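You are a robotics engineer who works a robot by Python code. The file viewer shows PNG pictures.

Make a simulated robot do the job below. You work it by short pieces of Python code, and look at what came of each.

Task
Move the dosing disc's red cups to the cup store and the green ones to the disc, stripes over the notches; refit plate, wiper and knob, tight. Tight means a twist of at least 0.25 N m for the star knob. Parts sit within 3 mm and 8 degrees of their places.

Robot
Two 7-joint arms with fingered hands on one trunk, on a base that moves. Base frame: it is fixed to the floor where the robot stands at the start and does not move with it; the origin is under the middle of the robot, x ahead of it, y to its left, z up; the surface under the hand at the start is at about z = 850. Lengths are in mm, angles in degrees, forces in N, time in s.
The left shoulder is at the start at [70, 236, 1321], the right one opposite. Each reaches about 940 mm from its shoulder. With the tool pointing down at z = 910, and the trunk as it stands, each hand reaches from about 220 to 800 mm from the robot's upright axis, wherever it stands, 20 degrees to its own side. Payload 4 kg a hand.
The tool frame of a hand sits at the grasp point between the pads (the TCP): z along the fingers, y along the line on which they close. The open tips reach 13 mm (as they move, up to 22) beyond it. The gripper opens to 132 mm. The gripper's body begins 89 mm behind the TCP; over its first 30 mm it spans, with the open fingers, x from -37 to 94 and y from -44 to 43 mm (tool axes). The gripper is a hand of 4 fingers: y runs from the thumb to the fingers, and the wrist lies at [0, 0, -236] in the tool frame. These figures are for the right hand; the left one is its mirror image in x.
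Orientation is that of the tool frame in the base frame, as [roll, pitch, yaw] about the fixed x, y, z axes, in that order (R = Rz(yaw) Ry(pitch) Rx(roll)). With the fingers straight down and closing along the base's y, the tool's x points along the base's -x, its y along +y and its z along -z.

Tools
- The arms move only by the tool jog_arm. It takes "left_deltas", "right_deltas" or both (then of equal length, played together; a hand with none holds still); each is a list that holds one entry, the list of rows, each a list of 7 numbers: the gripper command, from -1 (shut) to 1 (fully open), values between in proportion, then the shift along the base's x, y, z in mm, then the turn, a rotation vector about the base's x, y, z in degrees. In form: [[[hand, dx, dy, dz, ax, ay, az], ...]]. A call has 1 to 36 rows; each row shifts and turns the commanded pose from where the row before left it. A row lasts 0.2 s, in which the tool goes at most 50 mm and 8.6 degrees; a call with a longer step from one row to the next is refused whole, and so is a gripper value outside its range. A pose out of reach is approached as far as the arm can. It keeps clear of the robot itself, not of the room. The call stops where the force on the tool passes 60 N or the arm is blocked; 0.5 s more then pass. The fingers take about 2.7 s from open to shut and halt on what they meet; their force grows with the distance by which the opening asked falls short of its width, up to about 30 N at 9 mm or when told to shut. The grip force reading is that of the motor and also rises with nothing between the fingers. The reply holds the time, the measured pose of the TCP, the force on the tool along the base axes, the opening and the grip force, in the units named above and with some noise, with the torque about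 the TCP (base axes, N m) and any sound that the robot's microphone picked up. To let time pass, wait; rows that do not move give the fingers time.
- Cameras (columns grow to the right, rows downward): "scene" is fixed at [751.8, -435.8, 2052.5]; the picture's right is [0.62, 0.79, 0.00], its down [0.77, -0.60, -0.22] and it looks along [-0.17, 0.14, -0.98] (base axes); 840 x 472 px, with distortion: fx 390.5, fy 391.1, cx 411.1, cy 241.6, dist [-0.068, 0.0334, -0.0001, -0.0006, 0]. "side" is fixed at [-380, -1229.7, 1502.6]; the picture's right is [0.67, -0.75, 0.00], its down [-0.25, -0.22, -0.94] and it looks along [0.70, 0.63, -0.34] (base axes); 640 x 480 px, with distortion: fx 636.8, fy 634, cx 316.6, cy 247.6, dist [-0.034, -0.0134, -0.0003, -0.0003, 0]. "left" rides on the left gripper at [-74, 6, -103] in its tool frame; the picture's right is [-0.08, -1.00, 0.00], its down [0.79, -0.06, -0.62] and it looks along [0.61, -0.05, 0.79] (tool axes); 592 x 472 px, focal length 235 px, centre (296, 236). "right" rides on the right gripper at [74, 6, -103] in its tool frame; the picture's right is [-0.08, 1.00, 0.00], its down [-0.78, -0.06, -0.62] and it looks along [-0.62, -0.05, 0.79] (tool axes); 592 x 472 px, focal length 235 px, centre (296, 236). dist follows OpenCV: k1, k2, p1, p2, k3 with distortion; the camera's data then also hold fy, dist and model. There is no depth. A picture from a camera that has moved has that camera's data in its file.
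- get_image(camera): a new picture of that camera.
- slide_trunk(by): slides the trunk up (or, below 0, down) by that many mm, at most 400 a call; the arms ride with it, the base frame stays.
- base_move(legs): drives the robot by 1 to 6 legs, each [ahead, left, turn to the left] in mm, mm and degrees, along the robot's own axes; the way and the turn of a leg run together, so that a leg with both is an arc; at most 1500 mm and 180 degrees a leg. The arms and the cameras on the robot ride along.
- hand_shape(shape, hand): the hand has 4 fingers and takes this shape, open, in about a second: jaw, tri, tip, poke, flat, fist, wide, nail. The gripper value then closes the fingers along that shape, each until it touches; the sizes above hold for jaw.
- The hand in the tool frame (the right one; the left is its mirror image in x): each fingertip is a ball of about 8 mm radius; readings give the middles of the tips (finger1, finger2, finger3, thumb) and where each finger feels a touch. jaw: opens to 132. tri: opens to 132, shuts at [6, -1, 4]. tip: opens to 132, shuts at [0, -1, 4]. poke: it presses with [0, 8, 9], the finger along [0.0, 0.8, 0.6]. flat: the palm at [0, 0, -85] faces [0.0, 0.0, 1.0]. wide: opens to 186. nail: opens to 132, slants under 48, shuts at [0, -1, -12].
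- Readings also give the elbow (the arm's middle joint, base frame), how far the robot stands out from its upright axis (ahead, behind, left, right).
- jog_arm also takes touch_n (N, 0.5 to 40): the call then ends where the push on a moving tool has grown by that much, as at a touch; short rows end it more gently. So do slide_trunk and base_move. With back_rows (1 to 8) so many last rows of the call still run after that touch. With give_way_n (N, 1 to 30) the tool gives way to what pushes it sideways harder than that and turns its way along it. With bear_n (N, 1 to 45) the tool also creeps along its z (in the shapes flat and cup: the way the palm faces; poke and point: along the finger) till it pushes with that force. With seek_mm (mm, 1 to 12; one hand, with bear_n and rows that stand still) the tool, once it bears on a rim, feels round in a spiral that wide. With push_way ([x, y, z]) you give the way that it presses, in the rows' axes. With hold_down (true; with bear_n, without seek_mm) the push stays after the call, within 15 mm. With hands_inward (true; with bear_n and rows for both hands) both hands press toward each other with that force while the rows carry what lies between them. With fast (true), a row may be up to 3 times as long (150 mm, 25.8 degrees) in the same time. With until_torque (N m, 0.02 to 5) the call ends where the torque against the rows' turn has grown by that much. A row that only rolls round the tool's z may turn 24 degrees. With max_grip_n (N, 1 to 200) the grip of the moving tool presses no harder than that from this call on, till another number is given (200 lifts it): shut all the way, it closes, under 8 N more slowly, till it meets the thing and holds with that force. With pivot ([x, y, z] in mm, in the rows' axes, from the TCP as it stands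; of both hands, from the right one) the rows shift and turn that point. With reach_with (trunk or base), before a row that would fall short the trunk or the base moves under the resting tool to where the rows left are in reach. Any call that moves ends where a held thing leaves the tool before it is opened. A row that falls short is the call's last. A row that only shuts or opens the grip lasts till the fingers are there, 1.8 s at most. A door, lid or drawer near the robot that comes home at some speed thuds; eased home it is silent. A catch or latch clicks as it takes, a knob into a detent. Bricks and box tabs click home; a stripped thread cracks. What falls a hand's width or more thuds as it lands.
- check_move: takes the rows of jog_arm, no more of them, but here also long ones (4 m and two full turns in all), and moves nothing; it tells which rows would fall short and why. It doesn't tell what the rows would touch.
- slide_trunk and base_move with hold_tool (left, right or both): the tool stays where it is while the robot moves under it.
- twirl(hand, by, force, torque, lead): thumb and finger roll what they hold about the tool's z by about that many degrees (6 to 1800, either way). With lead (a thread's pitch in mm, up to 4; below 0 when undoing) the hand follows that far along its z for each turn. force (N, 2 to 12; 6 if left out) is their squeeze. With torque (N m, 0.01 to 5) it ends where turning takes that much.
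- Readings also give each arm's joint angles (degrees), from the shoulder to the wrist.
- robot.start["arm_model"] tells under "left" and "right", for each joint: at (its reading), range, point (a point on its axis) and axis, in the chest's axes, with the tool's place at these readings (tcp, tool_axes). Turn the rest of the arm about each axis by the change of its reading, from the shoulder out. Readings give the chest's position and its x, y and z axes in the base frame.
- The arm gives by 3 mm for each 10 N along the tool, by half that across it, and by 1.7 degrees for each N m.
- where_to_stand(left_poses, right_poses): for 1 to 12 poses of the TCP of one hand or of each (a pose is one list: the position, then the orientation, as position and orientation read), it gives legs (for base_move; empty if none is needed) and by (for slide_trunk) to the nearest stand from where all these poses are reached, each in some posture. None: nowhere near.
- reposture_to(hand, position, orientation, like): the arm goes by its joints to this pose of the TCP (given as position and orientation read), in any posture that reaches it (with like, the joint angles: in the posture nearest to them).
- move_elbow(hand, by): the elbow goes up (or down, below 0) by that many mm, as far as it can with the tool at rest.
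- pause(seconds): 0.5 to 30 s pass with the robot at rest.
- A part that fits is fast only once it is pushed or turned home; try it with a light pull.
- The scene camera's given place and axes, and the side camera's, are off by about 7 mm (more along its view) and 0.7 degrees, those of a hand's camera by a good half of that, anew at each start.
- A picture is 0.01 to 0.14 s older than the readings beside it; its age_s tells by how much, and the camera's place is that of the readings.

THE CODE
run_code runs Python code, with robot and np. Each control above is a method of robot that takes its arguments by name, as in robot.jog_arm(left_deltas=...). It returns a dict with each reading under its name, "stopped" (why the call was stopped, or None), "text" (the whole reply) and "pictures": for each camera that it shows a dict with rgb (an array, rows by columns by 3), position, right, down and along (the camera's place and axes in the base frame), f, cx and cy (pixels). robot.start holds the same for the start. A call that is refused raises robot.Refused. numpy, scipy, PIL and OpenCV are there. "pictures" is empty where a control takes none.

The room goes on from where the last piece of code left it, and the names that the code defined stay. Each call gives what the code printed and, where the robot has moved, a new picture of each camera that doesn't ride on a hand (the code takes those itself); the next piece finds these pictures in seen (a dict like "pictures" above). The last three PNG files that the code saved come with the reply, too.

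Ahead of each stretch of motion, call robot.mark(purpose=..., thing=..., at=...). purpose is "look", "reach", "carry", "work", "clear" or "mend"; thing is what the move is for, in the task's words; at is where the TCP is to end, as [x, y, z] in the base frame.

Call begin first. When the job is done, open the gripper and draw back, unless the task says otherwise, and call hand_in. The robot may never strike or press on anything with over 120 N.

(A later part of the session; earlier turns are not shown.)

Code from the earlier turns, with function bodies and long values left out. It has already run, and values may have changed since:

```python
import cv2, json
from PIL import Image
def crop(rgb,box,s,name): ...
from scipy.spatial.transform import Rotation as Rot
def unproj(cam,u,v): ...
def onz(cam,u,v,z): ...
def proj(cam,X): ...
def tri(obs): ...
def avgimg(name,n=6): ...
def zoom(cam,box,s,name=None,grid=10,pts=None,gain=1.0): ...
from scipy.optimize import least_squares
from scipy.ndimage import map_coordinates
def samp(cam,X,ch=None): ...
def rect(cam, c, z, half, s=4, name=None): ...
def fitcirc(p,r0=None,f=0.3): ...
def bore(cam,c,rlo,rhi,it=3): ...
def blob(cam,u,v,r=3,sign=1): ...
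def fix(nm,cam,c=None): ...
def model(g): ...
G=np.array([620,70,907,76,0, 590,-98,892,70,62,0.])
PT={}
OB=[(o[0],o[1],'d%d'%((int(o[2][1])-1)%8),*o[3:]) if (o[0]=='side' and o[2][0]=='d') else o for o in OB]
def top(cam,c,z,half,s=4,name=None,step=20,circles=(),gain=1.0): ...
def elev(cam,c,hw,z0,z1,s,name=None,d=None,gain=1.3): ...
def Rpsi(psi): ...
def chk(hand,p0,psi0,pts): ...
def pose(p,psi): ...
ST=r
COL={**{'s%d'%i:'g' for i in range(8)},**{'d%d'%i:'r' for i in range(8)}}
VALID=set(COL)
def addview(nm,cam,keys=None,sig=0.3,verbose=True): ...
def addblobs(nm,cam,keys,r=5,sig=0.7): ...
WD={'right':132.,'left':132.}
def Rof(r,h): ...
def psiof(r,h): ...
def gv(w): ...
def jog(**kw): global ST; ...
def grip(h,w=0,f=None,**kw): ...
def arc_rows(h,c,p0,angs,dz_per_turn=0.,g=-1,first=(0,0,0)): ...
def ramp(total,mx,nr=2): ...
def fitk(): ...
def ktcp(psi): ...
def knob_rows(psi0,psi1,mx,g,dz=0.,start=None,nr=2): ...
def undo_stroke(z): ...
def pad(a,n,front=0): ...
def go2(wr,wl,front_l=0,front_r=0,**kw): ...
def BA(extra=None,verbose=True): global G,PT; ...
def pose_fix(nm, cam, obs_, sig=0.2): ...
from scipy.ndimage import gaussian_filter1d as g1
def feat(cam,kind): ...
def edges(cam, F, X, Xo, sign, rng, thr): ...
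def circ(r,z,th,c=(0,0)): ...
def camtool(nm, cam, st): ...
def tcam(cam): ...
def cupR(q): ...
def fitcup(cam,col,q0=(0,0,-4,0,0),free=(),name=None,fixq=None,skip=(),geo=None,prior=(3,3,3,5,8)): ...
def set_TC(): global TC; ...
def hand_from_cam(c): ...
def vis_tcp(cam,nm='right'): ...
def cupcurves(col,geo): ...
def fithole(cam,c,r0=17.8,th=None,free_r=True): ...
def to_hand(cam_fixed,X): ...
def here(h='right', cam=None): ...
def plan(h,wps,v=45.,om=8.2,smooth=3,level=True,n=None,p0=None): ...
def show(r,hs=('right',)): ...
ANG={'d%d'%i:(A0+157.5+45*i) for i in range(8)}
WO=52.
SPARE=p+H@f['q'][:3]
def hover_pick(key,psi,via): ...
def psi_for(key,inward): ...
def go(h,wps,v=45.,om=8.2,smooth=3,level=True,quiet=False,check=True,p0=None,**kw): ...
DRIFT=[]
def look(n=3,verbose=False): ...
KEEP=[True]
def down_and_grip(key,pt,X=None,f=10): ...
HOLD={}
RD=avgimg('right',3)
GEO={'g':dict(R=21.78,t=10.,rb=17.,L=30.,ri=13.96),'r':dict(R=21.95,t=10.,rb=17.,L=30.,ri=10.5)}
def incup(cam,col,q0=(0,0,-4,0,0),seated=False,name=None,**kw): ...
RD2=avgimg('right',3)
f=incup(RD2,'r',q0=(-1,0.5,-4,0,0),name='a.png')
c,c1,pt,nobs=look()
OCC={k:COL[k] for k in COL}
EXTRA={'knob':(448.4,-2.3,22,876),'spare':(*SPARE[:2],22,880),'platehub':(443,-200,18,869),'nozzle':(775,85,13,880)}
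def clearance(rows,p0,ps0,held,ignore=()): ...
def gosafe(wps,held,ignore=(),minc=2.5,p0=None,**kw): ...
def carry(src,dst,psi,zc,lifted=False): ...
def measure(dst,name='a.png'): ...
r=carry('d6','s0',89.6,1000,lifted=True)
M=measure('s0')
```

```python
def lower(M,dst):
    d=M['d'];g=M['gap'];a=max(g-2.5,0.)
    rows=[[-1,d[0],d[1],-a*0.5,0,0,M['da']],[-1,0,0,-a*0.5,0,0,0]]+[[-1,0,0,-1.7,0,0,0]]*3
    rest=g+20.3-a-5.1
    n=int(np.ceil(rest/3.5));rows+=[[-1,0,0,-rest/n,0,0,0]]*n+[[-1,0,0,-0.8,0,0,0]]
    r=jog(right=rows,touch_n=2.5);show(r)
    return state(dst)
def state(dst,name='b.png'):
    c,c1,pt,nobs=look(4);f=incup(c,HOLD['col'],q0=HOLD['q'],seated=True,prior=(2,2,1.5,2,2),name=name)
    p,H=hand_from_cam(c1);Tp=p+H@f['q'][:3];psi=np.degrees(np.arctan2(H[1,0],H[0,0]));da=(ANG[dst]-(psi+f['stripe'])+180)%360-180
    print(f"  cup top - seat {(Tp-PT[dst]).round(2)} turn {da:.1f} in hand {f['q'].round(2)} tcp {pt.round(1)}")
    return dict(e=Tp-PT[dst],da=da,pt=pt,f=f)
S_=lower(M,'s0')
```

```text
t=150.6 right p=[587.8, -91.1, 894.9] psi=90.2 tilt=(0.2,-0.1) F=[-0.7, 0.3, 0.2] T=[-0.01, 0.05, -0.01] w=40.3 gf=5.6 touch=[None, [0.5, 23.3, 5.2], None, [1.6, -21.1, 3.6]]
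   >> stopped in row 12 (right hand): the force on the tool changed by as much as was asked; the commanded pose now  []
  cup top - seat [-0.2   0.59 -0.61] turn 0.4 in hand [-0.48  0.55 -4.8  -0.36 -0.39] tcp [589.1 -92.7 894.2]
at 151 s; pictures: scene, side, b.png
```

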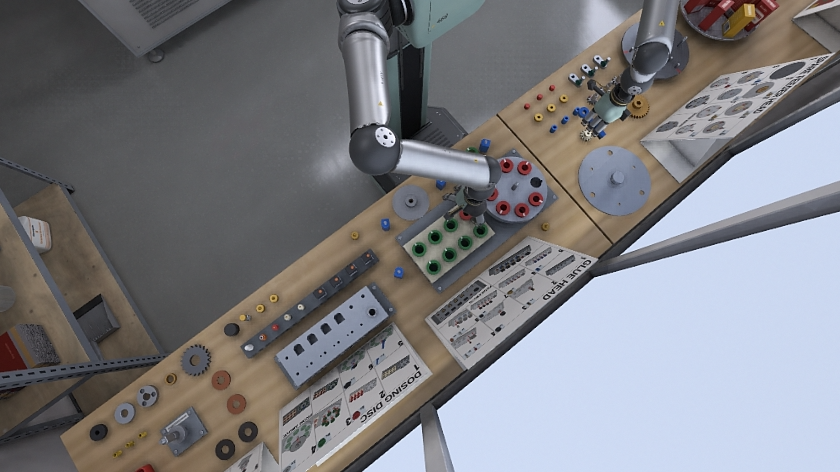

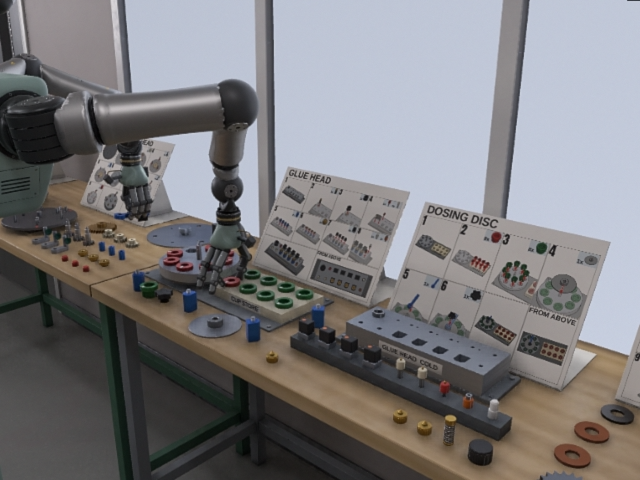

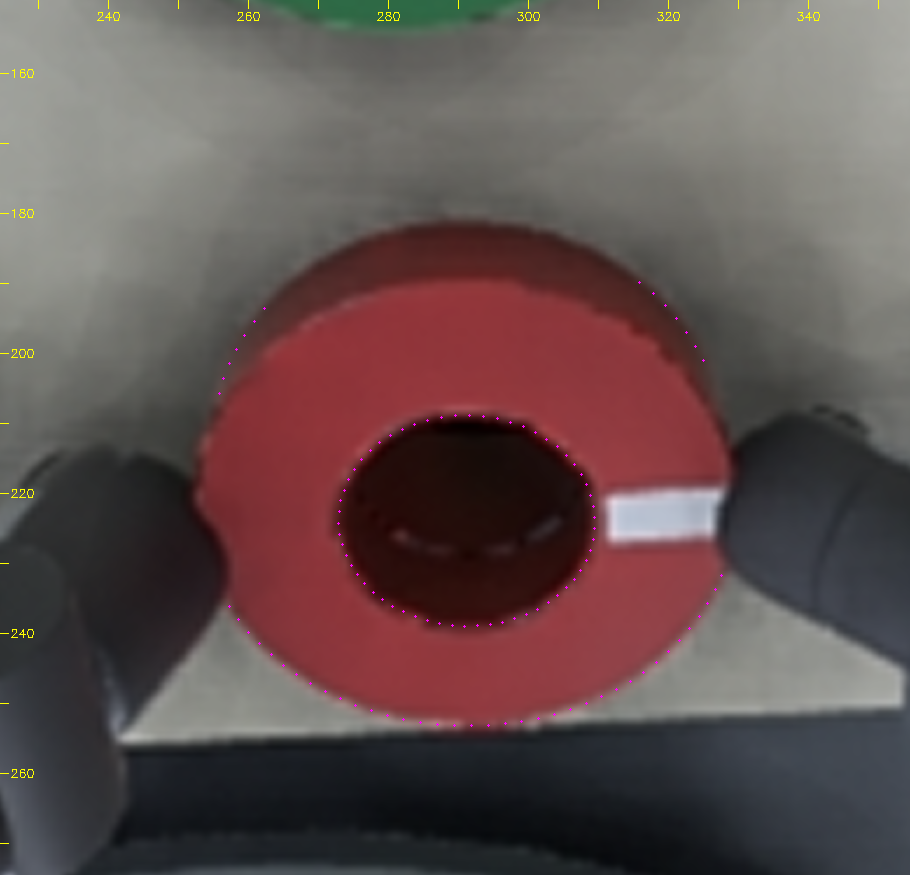

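```python
LM={k:PT[k].copy() for k in VALID};PEND=set()
def bore_obs(cf,k,X):
    r0=13.9 if OCC[k]=='g' else 10.4
    if (X-cf['position'])@cf['along']<60: return None
    v=X-cf['position']
    if -v[2]/np.linalg.norm(v)<0.55: return None
    th=np.arange(0,6.28,.2);ring=np.array([X+[(r0+4)*np.cos(t),(r0+4)*np.sin(t),0] for t in th]);uv=proj(cf,ring)
    if uv[:,0].min()<1 or uv[:,0].max()>590 or uv[:,1].min()<1 or uv[:,1].max()>470: return None
    I=samp(cf,ring);ok=(I[:,1]>I[:,0]*1.25+5) if OCC[k]=='g' else (I[:,0]>I[:,1]*1.4+5)
    if ok.mean()<0.8: return None
    try: c,r,e,n=bore(cf,X,r0-4.5,r0+4.5)
    except Exception: return None
    if abs(r-r0)>0.7 or e>0.35 or n<40 or np.linalg.norm(c-X)>3: return None
    return c
def look(n=3,verbose=False):
    c=avgimg('right',n);cf=fix('right',c);oo=[]
    for k,X in LM.items():
        b=bore_obs(cf,k,X)
        if b is not None: oo.append((X,*proj(cf,b)[0]))
    c1=pose_fix('right',c,oo,sig=0.3)[0] if oo else cf
    if len(oo)>=2:
        for k in list(PEND):
            b=bore_obs(c1,k,PT[k])
            if b is not None and np.linalg.norm(c1['position']-b)<190: LM[k]=b;PEND.discard(k);print('   ',k,'sits at',(b-PT[k])[:2].round(2))
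    return c,c1,hand_from_cam(c1)[0],len(oo)
def release(dst):
    X=PT[dst];robot.mark(purpose='clear',thing=('green' if HOLD['col']=='g' else 'red')+' cup',at=[X[0],X[1],X[2]+22])
    r=jog(right=[[gv(WO),0,0,0,0,0,0]]);OCC[dst]=COL[dst]=HOLD['col'];PEND.add(dst)
    assert r['right_width']>48
def reach(key,psi,zc,frm,X=None):
    X=PT[key] if X is None else X;col=COL.get(key,'g')
    robot.mark(purpose='reach',thing=('green' if col=='g' else 'red')+' cup',at=[X[0],X[1],X[2]+4])
    p=here();ps0=psiof(ST,'right');T=X[:2];u=(T-p[:2])/np.linalg.norm(T-p[:2])
    if zc is None: wps=[((p[0],p[1],p[2]+18),ps0,WO,12),((*T,X[2]+24),psi,WO,25)]
    else:
        wps=[((p[0],p[1],p[2]+20),ps0,WO,14),((*(p[:2]+5*u),zc-12),ps0,WO,28),((*(p[:2]+20*u),zc),ps0+0.1*(psi-ps0),WO),((*(T-14*u),zc),psi-0.06*(psi-ps0),WO),((*T,zc-12),psi,WO,30),((*T,X[2]+24),psi,WO,20)]
    r=gosafe(wps,False,ignore=(frm,),p0=p,minc=2.0)
    c,c1,pt,nobs=look();print('  hover: off by',(pt-np.r_[X[:2],X[2]+24]).round(2),nobs)
    if key in LM or key=='spare':
        OCC.setdefault(key,'g');b=bore_obs(c1,key,X);assert b is not None,'cup not seen';X=b
    return pt,X
def pick(key,psi,zc,frm,X=None):
    pt,X=reach(key,psi,zc,frm,X)
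    HOLD.update(col=COL.get(key,'g'));LM.pop(key,None)
    down_and_grip(key,pt,X);OCC[key]=None
release('s0')
pick('s1',psi_for('s1',False),None,'s0')
r=carry('s1','d6',psi_for('d6',False),1000)
M=measure('d6')
```

```text
rows 7 clearance (np.float64(3.3), 's4', 0, 'hand', np.int64(3))
t=153.8 right p=[588.0, -154.6, 913.9] psi=89.2 tilt=(0.0,0.1) F=[0.3, 0.8, 0.6] T=[0.0, -0.02, -0.02] w=52.4 gf=0.2 touch=None
  hover: off by [ 0.44  0.58 -0.03] 3
t=155.4 right p=[587.6, -155.0, 893.5] psi=89.2 tilt=(0.0,0.1) F=[0.3, -0.3, 0.4] T=[-0.01, 0.02, 0.02] w=52.5 gf=0.0 touch=[None, [1.1, 33.7, 13.6], None, None]
    s0 sits at [0.05 0.16]
  at grip: off by [ 0.39 -0.69  0.53] 2
t=156.5 right p=[587.9, -154.7, 893.8] psi=89.2 tilt=(0.1,0.1) F=[-0.4, -0.6, 1.9] T=[-0.05, -0.05, 0.01] w=40.3 gf=10.3 touch=[None, [0.0, 22.5, 4.5], None, [-0.4, -24.4, 5.6]]
   >>  ['right_mean force: [0.11, -0.02, 1.15]']
  in hand [ 0.61  1.06 -4.71 -0.16 -0.25] 89.5
  rows 23 clearance (np.float64(7.8), 's5', 0, 'hand', np.int64(3))
t=162.3 right p=[648.2, 145.0, 935.3] psi=-22.3 tilt=(0.1,0.1) F=[0.4, 0.4, 0.5] T=[0.03, -0.04, 0.01] w=38.7 gf=10.7 touch=[None, [0.3, 23.1, 4.4], None, [0.2, -20.9, 3.9]]
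  cup in hand [ 0.1   1.17 -3.89 -1.14 -0.08] err 0.17 n [37, 52, 6, 28, 6, 21]; gap 5.4; model-bottom [ 1.79 -1.59] hole-edge [ 1.29 -1.66] (hole-model [-0.21  0.08], n 56) model-top [ 1.65 -2.13] turn -0.3 landmarks 5
at 162 s; pictures: scene, side, a.png
```

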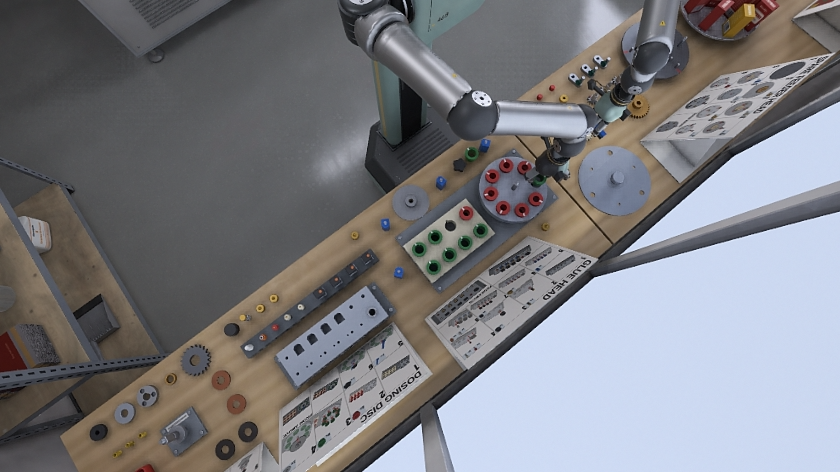

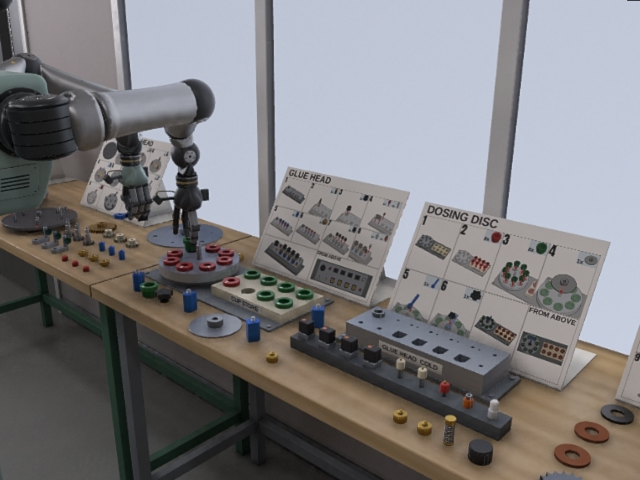

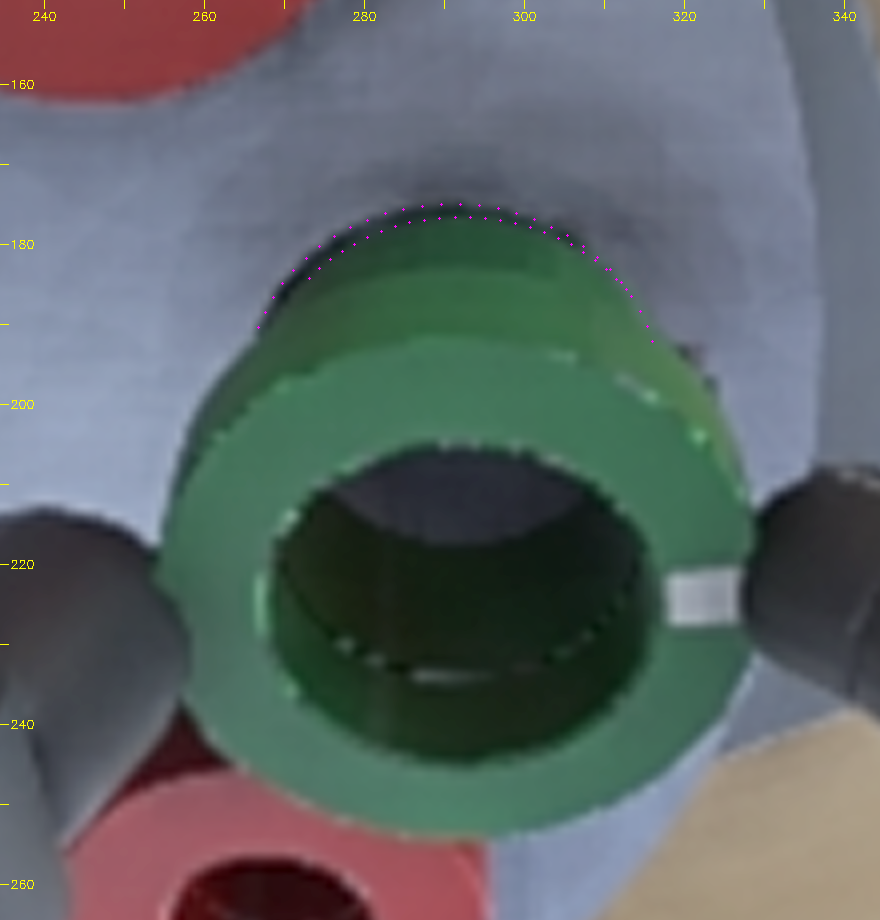

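```python
M['d']=0.7*M['d1']+0.3*M['d2']
S_=lower(M,'d6')
```

```text
t=165.2 right p=[650.3, 141.9, 909.9] psi=-22.2 tilt=(-0.1,-0.3) F=[0.7, 0.7, -0.3] T=[0.04, -0.02, 0.03] w=38.4 gf=10.0 touch=[None, [1.5, 22.4, 4.9], None, [-0.4, -20.4, 4.5]]
   >> stopped in row 12 (right hand): the force on the tool changed by as much as was asked; the commanded pose now  []
  cup top - seat [ 0.26 -0.19  0.67] turn 0.1 in hand [ 0.04  1.54 -4.05 -1.42  0.67] tcp [649.3 141.4 910.8]
at 165 s; pictures: scene, side, b.png
```

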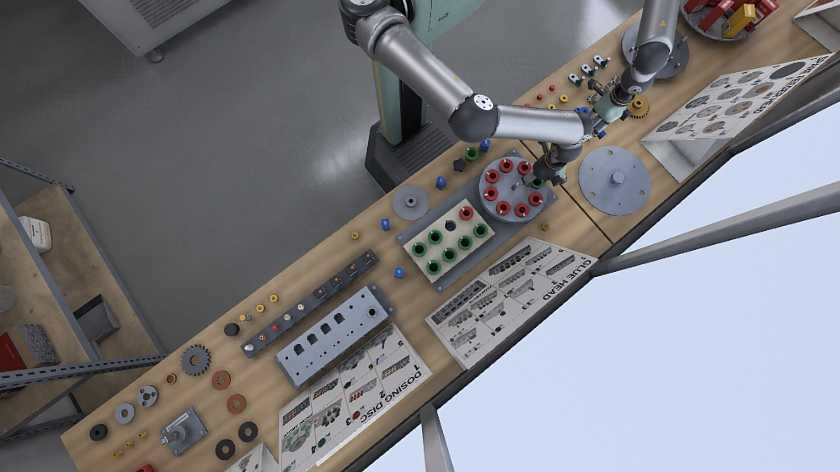

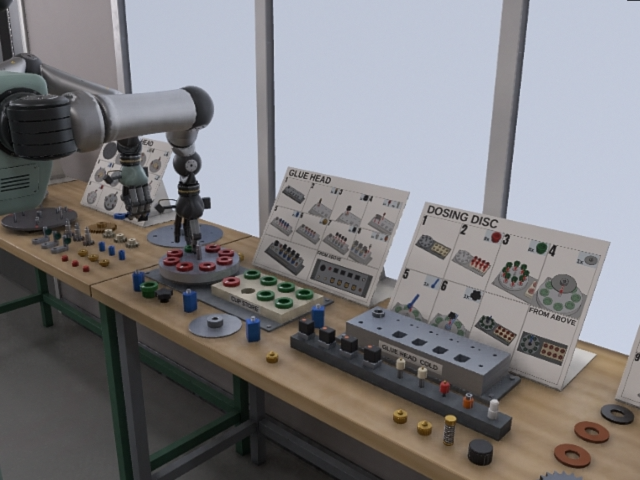

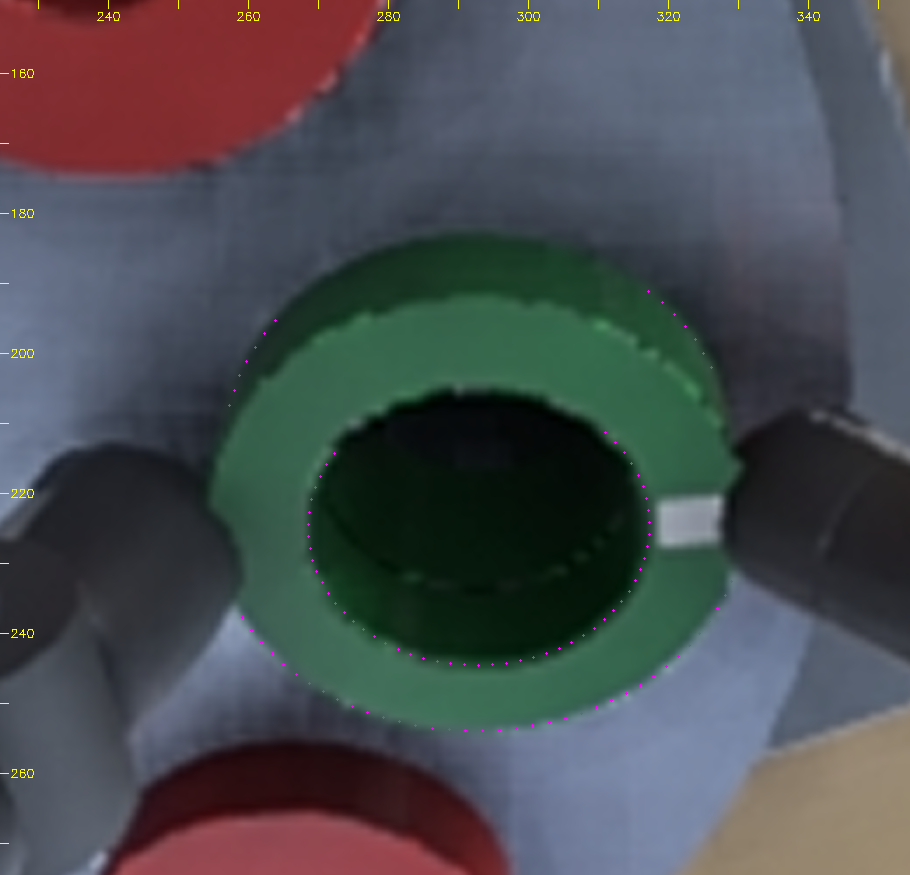

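```python
def carry(src,dst,psi,zc,lifted=False):
    p=here();X=PT[dst];col=HOLD['col'];ps0=psiof(ST,'right')
    robot.mark(purpose='carry',thing=('green' if col=='g' else 'red')+' cup',at=[X[0],X[1],X[2]+4])
    c=avgimg('right',3);f=incup(c,col,seated=not lifted,prior=(3,3,1,1,1));print('  in hand',f['q'].round(2),round(f['stripe'],1))
    HOLD['q']=f['q']
    want=(ANG[dst]-f['stripe']-psi+180)%360-180;assert abs(want)<8,want
    psi+=want
    off=Rot.from_euler('z',psi,degrees=True).apply([*f['q'][:2],0])[:2];T=X[:2]-off
    wps=[] if lifted else [((p[0],p[1],p[2]+8),ps0,0,8),((p[0],p[1],p[2]+36),ps0,0,16)]
    u=(T-p[:2])/np.linalg.norm(T-p[:2])
    wps+=[((*(p[:2]+8*u),max(zc-14,p[2]+38)),ps0,0,28),((*(p[:2]+30*u),zc),ps0+0.12*(psi-ps0),0),
         ((*(T-22*u),zc),psi-0.08*(psi-ps0),0),((*T,max(zc-18,X[2]+50)),psi,0,35),((*T,X[2]+49),psi,0,30),((*T,X[2]+32.5),psi,0,13)]
    return gosafe(wps,True,ignore=(src,dst),p0=p)
IMS=[]
def move_cup(src,dst,inward_src,inward_dst,frm,zc,zreach=None,X=None,psi_src=None):
    print('==',src,'->',dst)
    pick(src,psi_for(src,inward_src) if psi_src is None else psi_src,zreach,frm,X)
    carry(src,dst,psi_for(dst,inward_dst),zc)
    global M,S_
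    M=measure(dst);assert np.linalg.norm(M['d1']-M['d2'])<1.2 and np.linalg.norm(M['d'])<4 and abs(M['da'])<5 and 3.5<M['gap']<13,'odd measure'
    S_=lower(M,dst);assert abs(S_['e'][2])<1.8 and abs(S_['da'])<5,'not seated'
    IMS.append(np.hstack([cv2.resize(np.array(Image.open(n)),(520,520)) for n in('a.png','b.png')]))
    release(dst)
def sheet(n=2):
    import os
    for x in('a.png','b.png'): os.remove(x)
    Image.fromarray(np.vstack(IMS[-n:])).save('c.png')
release('d6')
move_cup('d7','s1',False,False,'d6',1000)
move_cup('s2','d7',False,False,'s1',1000)
sheet()
```

```text
== d7 -> s1
  rows 9 clearance (np.float64(5.6), 'disc', 0, 'hand', np.int64(0))
t=168.9 right p=[591.6, 145.2, 930.1] psi=22.0 tilt=(0.0,-0.1) F=[-0.3, 0.7, 0.3] T=[-0.02, 0.0, 0.0] w=52.2 gf=0.0 touch=None
    d6 sits at [-0.04 -0.39]
  hover: off by [-1.05 -0.07  0.13] 5
t=170.4 right p=[592.7, 145.6, 909.9] psi=21.9 tilt=(-0.1,-0.1) F=[0.4, -0.8, 0.0] T=[-0.02, -0.01, 0.0] w=52.2 gf=0.1 touch=[None, None, None, [-3.4, -39.9, 14.1]]
  at grip: off by [ 1.06 -0.13  0.63] 3
t=171.5 right p=[592.7, 145.3, 910.3] psi=21.9 tilt=(-0.1,-0.1) F=[0.3, -0.5, 0.1] T=[-0.03, 0.02, -0.01] w=40.6 gf=8.3 touch=[None, [1.3, 23.5, 4.1], None, [1.9, -21.4, 3.0]]
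   >>  ['right_mean force: [-0.39, 0.19, 0.2]']
  in hand [-1.32  1.09 -4.13 -1.   -0.02] 89.3
  rows 18 clearance (np.float64(5.2), 'disc', 0, 'hand', np.int64(0))
t=176.1 right p=[589.0, -153.0, 922.8] psi=90.0 tilt=(-0.1,0.1) F=[-0.2, -0.3, -0.9] T=[0.03, 0.0, 0.0] w=39.9 gf=4.5 touch=[None, [2.0, 22.9, 5.6], None, [2.1, -20.9, 5.0]]
  cup in hand [-1.74  0.86 -4.38 -0.72  0.21] err 0.12 n [24, 57, 13, 31]; gap 8.3; model-bottom [-1.27  0.53] hole-edge [-1.16  0.23] (hole-model [ 0.03 -0.08], n 56) model-top [-0.88  0.43] turn 0.9 landmarks 4
t=178.2 right p=[587.2, -152.2, 908.5] psi=91.1 tilt=(-0.2,0.1) F=[-0.2, 0.7, 0.2] T=[-0.02, 0.03, -0.01] w=26.1 gf=6.3 touch=[None, [3.7, 13.1, 6.6], None, [3.0, -13.9, 4.8]]
   >> stopped in row 8 (right hand): the force on the tool changed by as much as was asked; the commanded pose now l []
  cup top - seat [-1.97  0.3  15.28] turn 137.9 in hand [-1.62  2.76 -4.21 -1.15 -0.07] tcp [ 589.  -153.8  909.5]
Traceback (most recent call last):
  File "code56", line 30, in <module>
    move_cup('d7','s1',False,False,'d6',1000)
    ~~~~~~~~^^^^^^^^^^^^^^^^^^^^^^^^^^^^^^^^^
  File "code56", line 22, in move_cup
    S_=lower(M,dst);assert abs(S_['e'][2])<1.8 and abs(S_['da'])<5,'not seated'
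                           ^^^^^^^^^^^^^^^^^^^^^^^^^^^^^^^^^^^^^^^
AssertionError: not seated
at 178 s; pictures: scene, side, a.png, b.png
```

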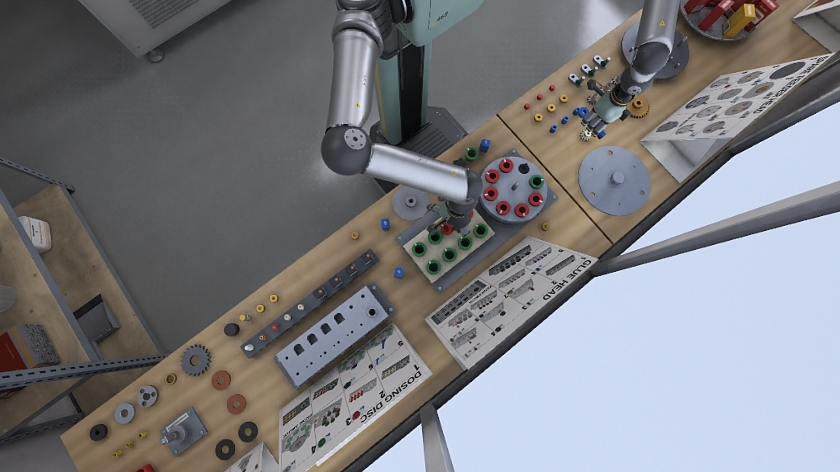

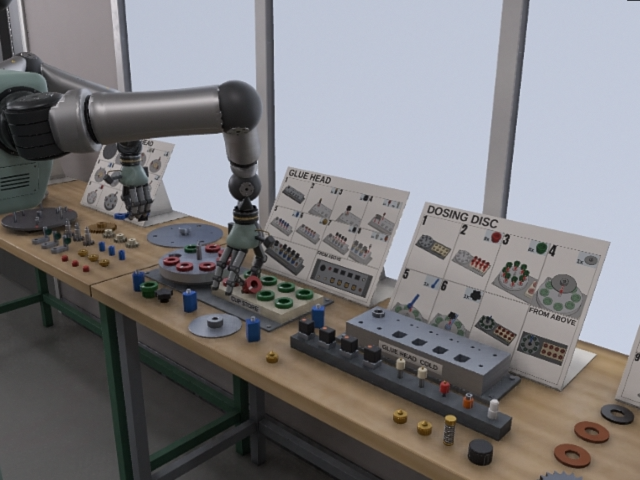

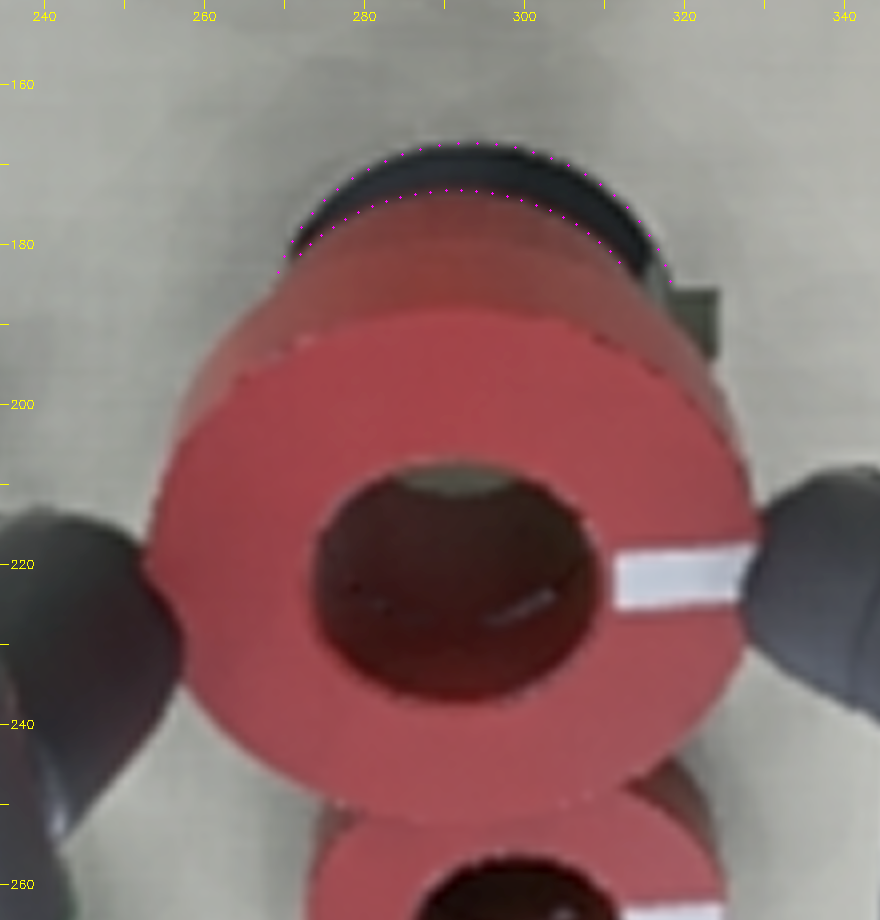

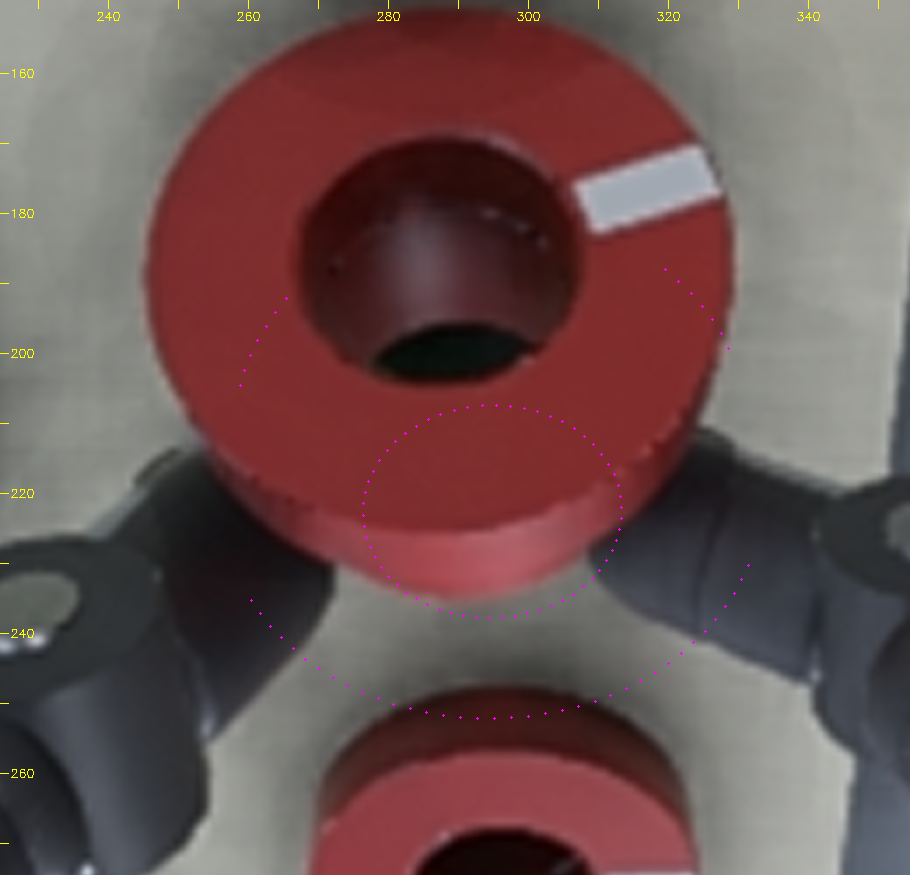

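```python
c,c1,pt,nobs=look(4);CM=c;print(pt,nobs,ST['right_fingertips'])
Dn=avgimg('side',16);elev(fix('side',Dn),PT['s1'],60,860,960,10,'b.png',gain=1.5)
def fitfree(cam,col,q0,name=None,box=(225,130,355,260)):
    cam=tcam(cam);geo=GEO[col];x=np.array(q0,float)
    def pts(x):
        R_=cupR(x);T=lambda P:R_.apply(P)+x[:3];o=[]
        for r,z,th,kind,sg,thr in [(geo['R'],0,np.arange(75,286,4.),col,-1,4),(geo['ri'],0,np.arange(0,360,6.),'v',1,4),(geo['R'],-10,np.arange(-30,31,4.),col,-1,4)]:
            X,(a,b)=circ(r,z,th);o.append((T(X),(T(a),T(b)),kind,sg,thr))
        return o
    for rng in (8,5,3,1.5,1.2):
        E=[edges(cam,feat(cam,kind),X,Xo,sg,rng,thr) for X,Xo,kind,sg,thr in pts(x)]
        res=lambda x:np.concatenate([((proj(cam,c[0])-e[0])*e[1]).sum(1)[e[2]] for c,e in zip(pts(x),E)])
        s=least_squares(res,x,loss='cauchy',f_scale=0.3 if rng<3 else 1.5);x=s.x
    if name: zoom(cam,box,7,name,pts=np.concatenate([proj(cam,c[0]) for c in pts(x)]))
    return x,np.median(np.abs(s.fun))
o_,r_=unproj(tcam(c),287.5,187);q0=np.r_[o_+r_*122,0,-52]
x,e=fitfree(c,'r',q0,'a.png');print(q0,x,e)
p,H=hand_from_cam(c1);R_=cupR(x)
W=lambda P:(H@(R_.apply(P)+x[:3]).T).T+p
print('top',W([0,0,0])-PT['s1']+[0,0,10.3],'bottom',W([0,0,-30])-PT['s1']+[0,0,10.3],'axis',H@R_.apply([0,0,1]))
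for nm,r,z in(('bottom rim',17,-30),('flange underside',22,-10)):
    P_=W(circ(r,z,np.arange(0,360,30.))[0])-PT['s1']+[0,0,10.3];print(nm,np.c_[P_,np.hypot(P_[:,0],P_[:,1])].round(1))
print('tips in the cup frame',R_.inv().apply(np.array(ST['right_fingertips'])[[1,3]]*[-1,1,-1]-x[:3]).round(1))
```

```text
[ 589.00374129 -153.8402044   909.51416697] 4 [[23.4, 81.0, 2.5], [0.4, 17.3, 3.6], [-22.3, 80.9, 2.1], [-0.3, -19.3, 1.4]]
[-24.55083147   0.79533562  -3.89188532   0.         -52.        ] [-23.39979393   0.42772364  -6.67287835  -1.83636941 -54.51410277] 0.15381165577408967
top [  0.73795115 -21.42727834  23.10210677] bottom [1.19846183 3.00070372 5.69344162] axis [-0.01535036 -0.81426607  0.58028884]
bottom rim [[  1.1  12.9  19.5  12.9]
 [ -7.4  11.6  17.6  13.8]
 [-13.6   8.1  12.4  15.8]
 [-15.8   3.1   5.4  16.1]
 [-13.5  -1.8  -1.4  13.6]
 [ -7.2  -5.5  -6.4   9. ]
 [  1.3  -6.9  -8.1   7. ]
 [  9.8  -5.6  -6.2  11.3]
 [ 16.   -2.1  -1.   16.1]
 [ 18.2   2.9   5.9  18.4]
 [ 15.9   7.8  12.8  17.7]
 [  9.6  11.5  17.8  15. ]]
flange underside [[  0.7  -0.5  35.2   0.9]
 [-10.2  -2.1  32.7  10.5]
 [-18.2  -6.7  26.   19.4]
 [-21.1 -13.1  17.   24.8]
 [-18.1 -19.5   8.1  26.6]
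 [-10.  -24.3   1.6  26.2]
 [  1.1 -26.1  -0.6  26.1]
 [ 12.  -24.4   1.9  27.2]
 [ 20.  -19.8   8.6  28.2]
 [ 22.9 -13.5  17.6  26.6]
 [ 19.9  -7.1  26.5  21.1]
 [ 11.8  -2.3  33.   12. ]]
tips in the cup frame [[ 15.9  17.4 -16.4]
 [ 18.1 -19.2 -16.9]]
at 178 s; pictures: b.png, a.png
```

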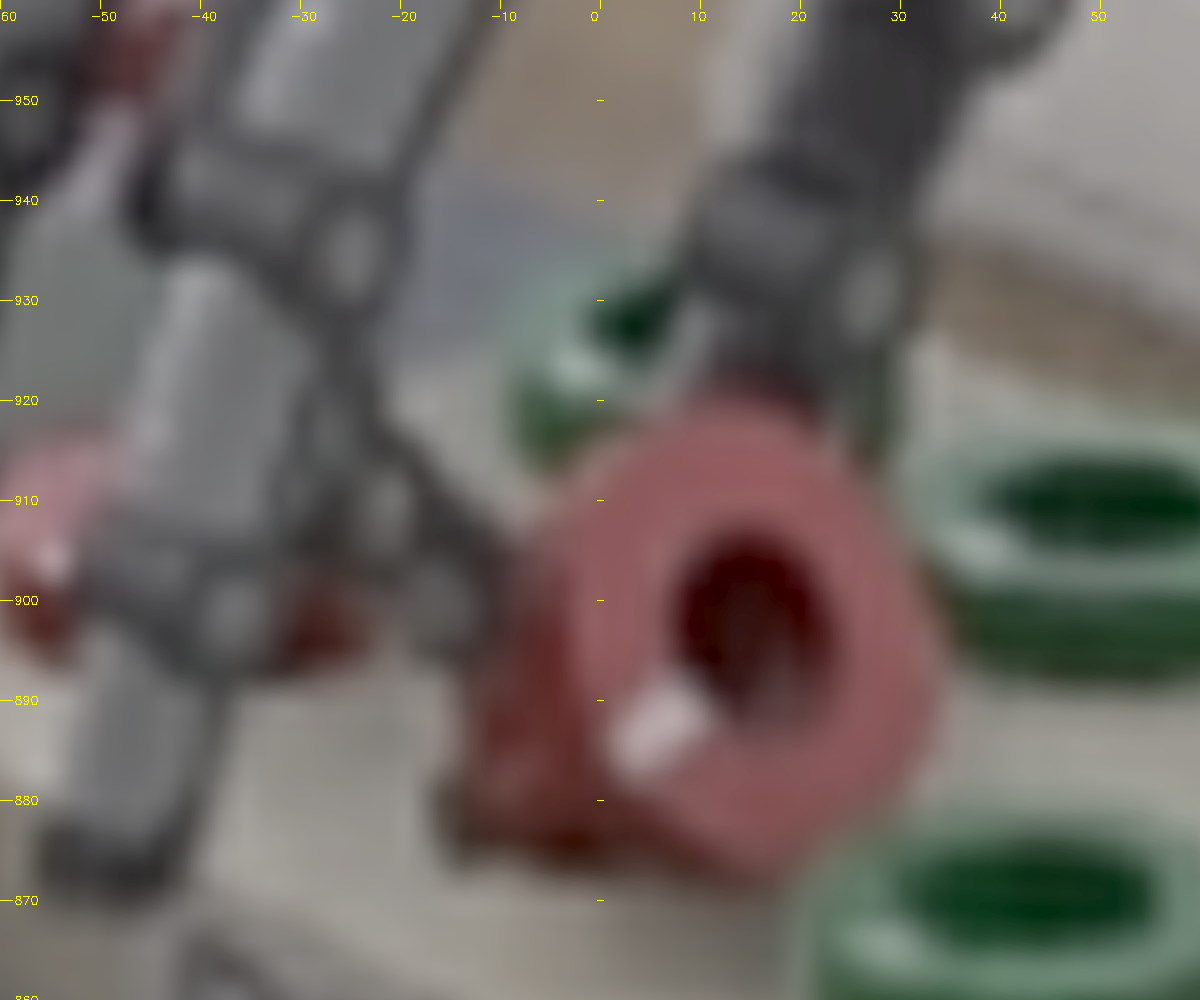

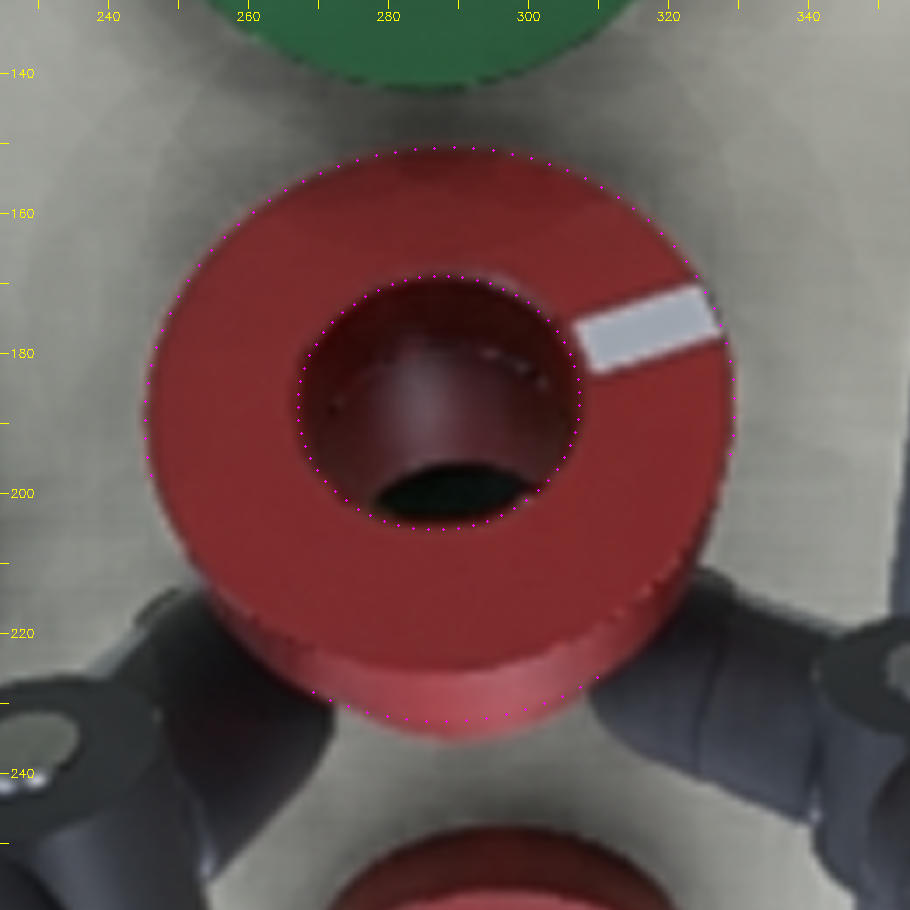

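```python
robot.mark(purpose='mend',thing='red cup',at=[589,-176,904])
r=jog(right=[[gv(55),0,0,0,0,0,0]]);show(r)
c,c1,pt,nobs=look(4);print(pt,nobs)
x,e=fitfree(c,'r',x,'a.png');print(x,e)
def stripe_of(cam,x,col):
    cam=tcam(cam);R_=cupR(x);th=np.radians(np.arange(0,360,0.5));rs=np.linspace(GEO[col]['ri']+2,19.5,5)
    P_=np.array([R_.apply(np.c_[r*np.cos(th),r*np.sin(th),0*th])+x[:3] for r in rs]);uv=proj(cam,P_.reshape(-1,3))
    m=map_coordinates(feat(cam,'m'),[uv[:,1],uv[:,0]],order=1).reshape(len(rs),-1).mean(0)
    j=np.argmax(g1(m,8,mode='wrap'));idx=(j+np.arange(-30,31));w=m[idx%720];w=np.clip((w-np.median(m))/(w.max()-np.median(m)),0.25,0.75)-0.25
    return ((idx*0.5*w).sum()/w.sum())%360
p,H=hand_from_cam(c1);R_=cupR(x);sa=stripe_of(c,x,'r')
CW_p=p+H@x[:3];CW_R=Rot.from_matrix(H)*R_
print('top',CW_p,CW_p-PT['s1']+[0,0,10.3],'axis',CW_R.apply([0,0,1]),'stripe',sa,CW_R.apply([np.cos(np.radians(sa)),np.sin(np.radians(sa)),0]))
```

```text
t=180.1 right p=[587.4, -152.5, 908.2] psi=91.1 tilt=(-0.1,0.1) F=[0.2, 0.3, 0.0] T=[0.0, 0.0, -0.01] w=54.4 gf=0.0 touch=None
   >>  ['right_mean force: [-0.11, 0.33, 0.33]']
[ 589.13438888 -154.16932502  909.22663918] 4
[-15.02564231  -0.46978402 -14.30796273  -9.60822825 -80.36180636] 0.40189405820899393
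top [ 589.84334115 -169.18470455  894.91775433] [  1.61375536 -13.36789677  15.17784657] axis [-0.14806836 -0.97501136  0.16561583] stripe 92.94456523614248 [-0.98766418  0.13715748 -0.07554658]
at 180 s; pictures: scene, side, a.png
```

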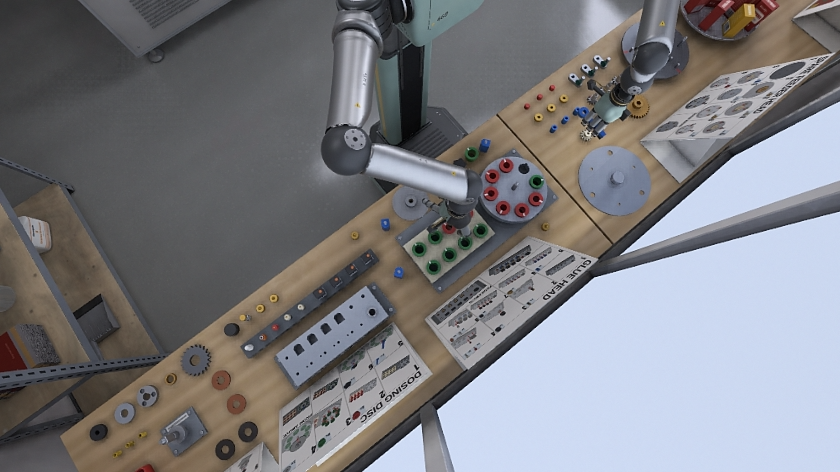

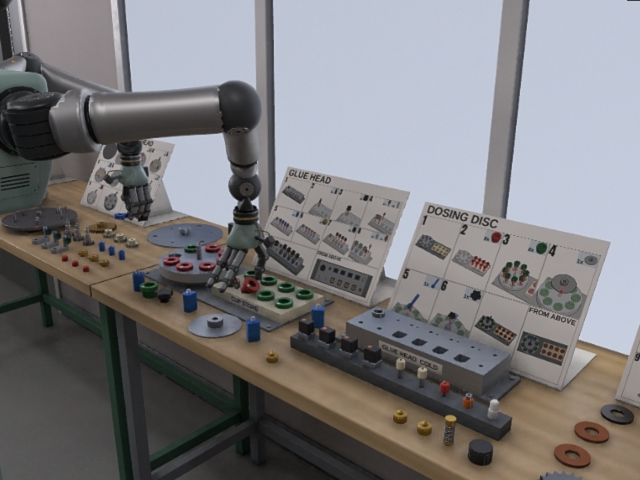

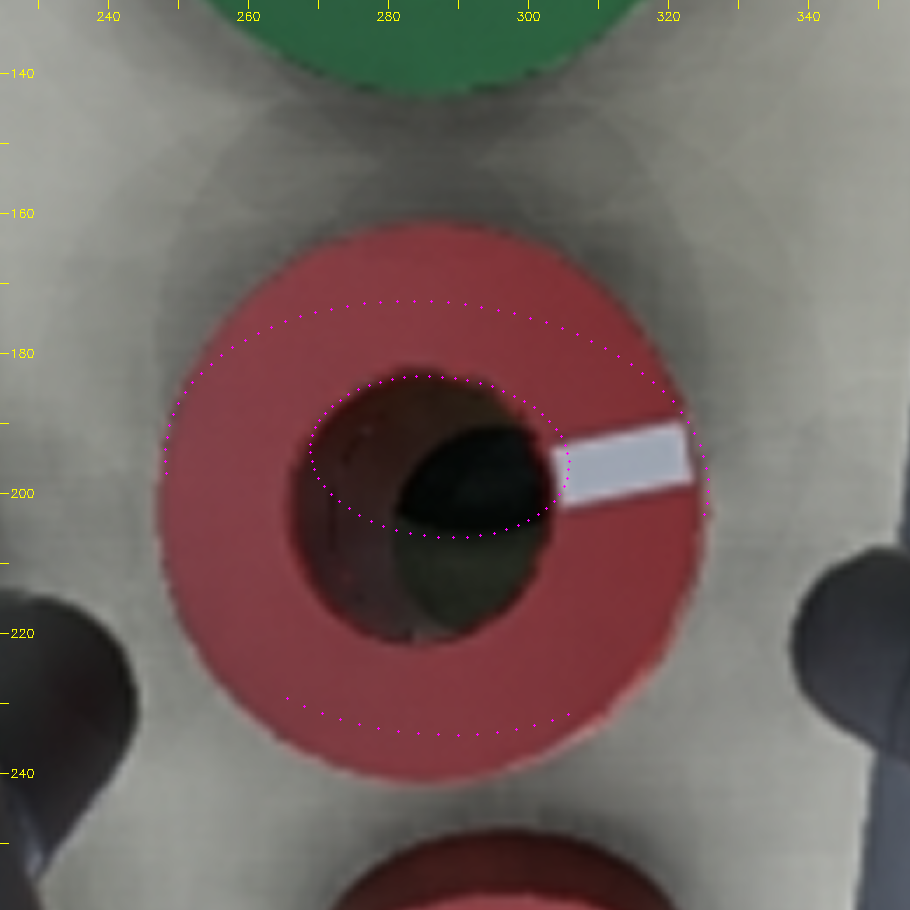

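```python
o_,r_=unproj(tcam(c),285,202);geo=GEO['r']
def pts(x):
    R_=cupR(x);T=lambda P:R_.apply(P)+x[:3];o=[]
    for r,z,th,kind,sg,thr in [(geo['R'],0,np.arange(130,360,4.),'r',-1,4),(geo['ri'],0,np.arange(0,360,6.),'v',1,4),(geo['ri'],-30,np.arange(180,271,6.),'r',1,1)]:
        X,(a,b)=circ(r,z,th);o.append((T(X),(T(a),T(b)),kind,sg,thr))
    return o
cam=tcam(c)
# first guess from the two bore circles
o2,r2=unproj(cam,296.3,205.5);A=o_+r_*131
ts=np.arange(140,175,.1);B_=o2+ts[:,None]*r2;j=np.argmin(abs(np.linalg.norm(B_-A,axis=1)-30));ax=(A-B_[j])/30
x=np.r_[A,np.degrees(-np.arcsin(ax[1])),np.degrees(np.arctan2(ax[0],ax[2]))];print(x)
for rng in (3,2,1.5,1.2):
    E=[edges(cam,feat(cam,kind),X,Xo,sg,rng,thr) for X,Xo,kind,sg,thr in pts(x)]
    res=lambda x:np.concatenate([((proj(cam,c_[0])-e[0])*e[1]).sum(1)[e[2]] for c_,e in zip(pts(x),E)])
    s=least_squares(res,x,loss='cauchy',f_scale=0.5);x=s.x
zoom(cam,(225,130,355,260),7,'a.png',pts=np.concatenate([proj(cam,c_[0]) for c_ in pts(x)]))
p,H=hand_from_cam(c1);R_=cupR(x);sa=stripe_of(c,x,'r')
CW_p=p+H@x[:3];CW_R=Rot.from_matrix(H)*R_
print(x,np.median(abs(s.fun)));print('top',CW_p,CW_p-PT['s1']+[0,0,10.3],'axis',CW_R.apply([0,0,1]),'stripe',sa,CW_R.apply([np.cos(np.radians(sa)),np.sin(np.radians(sa)),0]))
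W=lambda P:CW_R.apply(P)+CW_p
for nm,r,z in(('bottom rim',17,-30),('flange underside',22,-10)):
    P_=W(circ(r,z,np.arange(0,360,30.))[0])-PT['s1']+[0,0,10.3];print(nm,np.c_[P_,np.hypot(P_[:,0],P_[:,1])].round(1).tolist())
Dn=avgimg('side',16);Df=fix('side',Dn)
zoom(Dn,(228,262,278,305),20,'b.png',pts=proj(Df,W(circ(22,0,np.arange(0,360,10.))[0])),gain=1.5);
```

```text
[-13.61021386  -1.78862371  -8.10529547   9.55487263 -35.00170318]
[-13.86566735  -2.03836218  -7.57627028   9.49551858 -35.31671378] 0.20184736783415186
top [ 591.41036177 -167.99480599  901.64458497] [  3.18077598 -12.17799821  21.90467721] axis [ 0.17813845 -0.56689656  0.80429782] stripe 97.25823138527834 [-0.97430885 -0.21608119  0.06349163]
bottom rim [[-2.4, 18.7, 7.6, 18.9], [-10.7, 15.9, 7.5, 19.2], [-16.8, 10.1, 4.7, 19.6], [-18.9, 2.9, 0.1, 19.1], [-16.5, -3.8, -5.1, 17.0], [-10.3, -8.2, -9.6, 13.2], [-1.9, -9.0, -12.1, 9.2], [6.4, -6.2, -11.9, 8.9], [12.4, -0.4, -9.2, 12.4], [14.6, 6.8, -4.6, 16.1], [12.2, 13.4, 0.7, 18.2], [6.0, 17.8, 5.1, 18.8]]
flange underside [[1.1, 11.4, 26.6, 11.5], [-9.7, 7.8, 26.4, 12.4], [-17.5, 0.3, 22.8, 17.5], [-20.2, -9.0, 16.9, 22.2], [-17.2, -17.7, 10.1, 24.6], [-9.2, -23.3, 4.4, 25.0], [1.7, -24.5, 1.1, 24.5], [12.5, -20.8, 1.3, 24.3], [20.3, -13.3, 4.9, 24.3], [23.0, -4.0, 10.8, 23.4], [20.0, 4.6, 17.6, 20.5], [12.0, 10.3, 23.4, 15.8]]
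at 180 s; pictures: a.png, b.png
```

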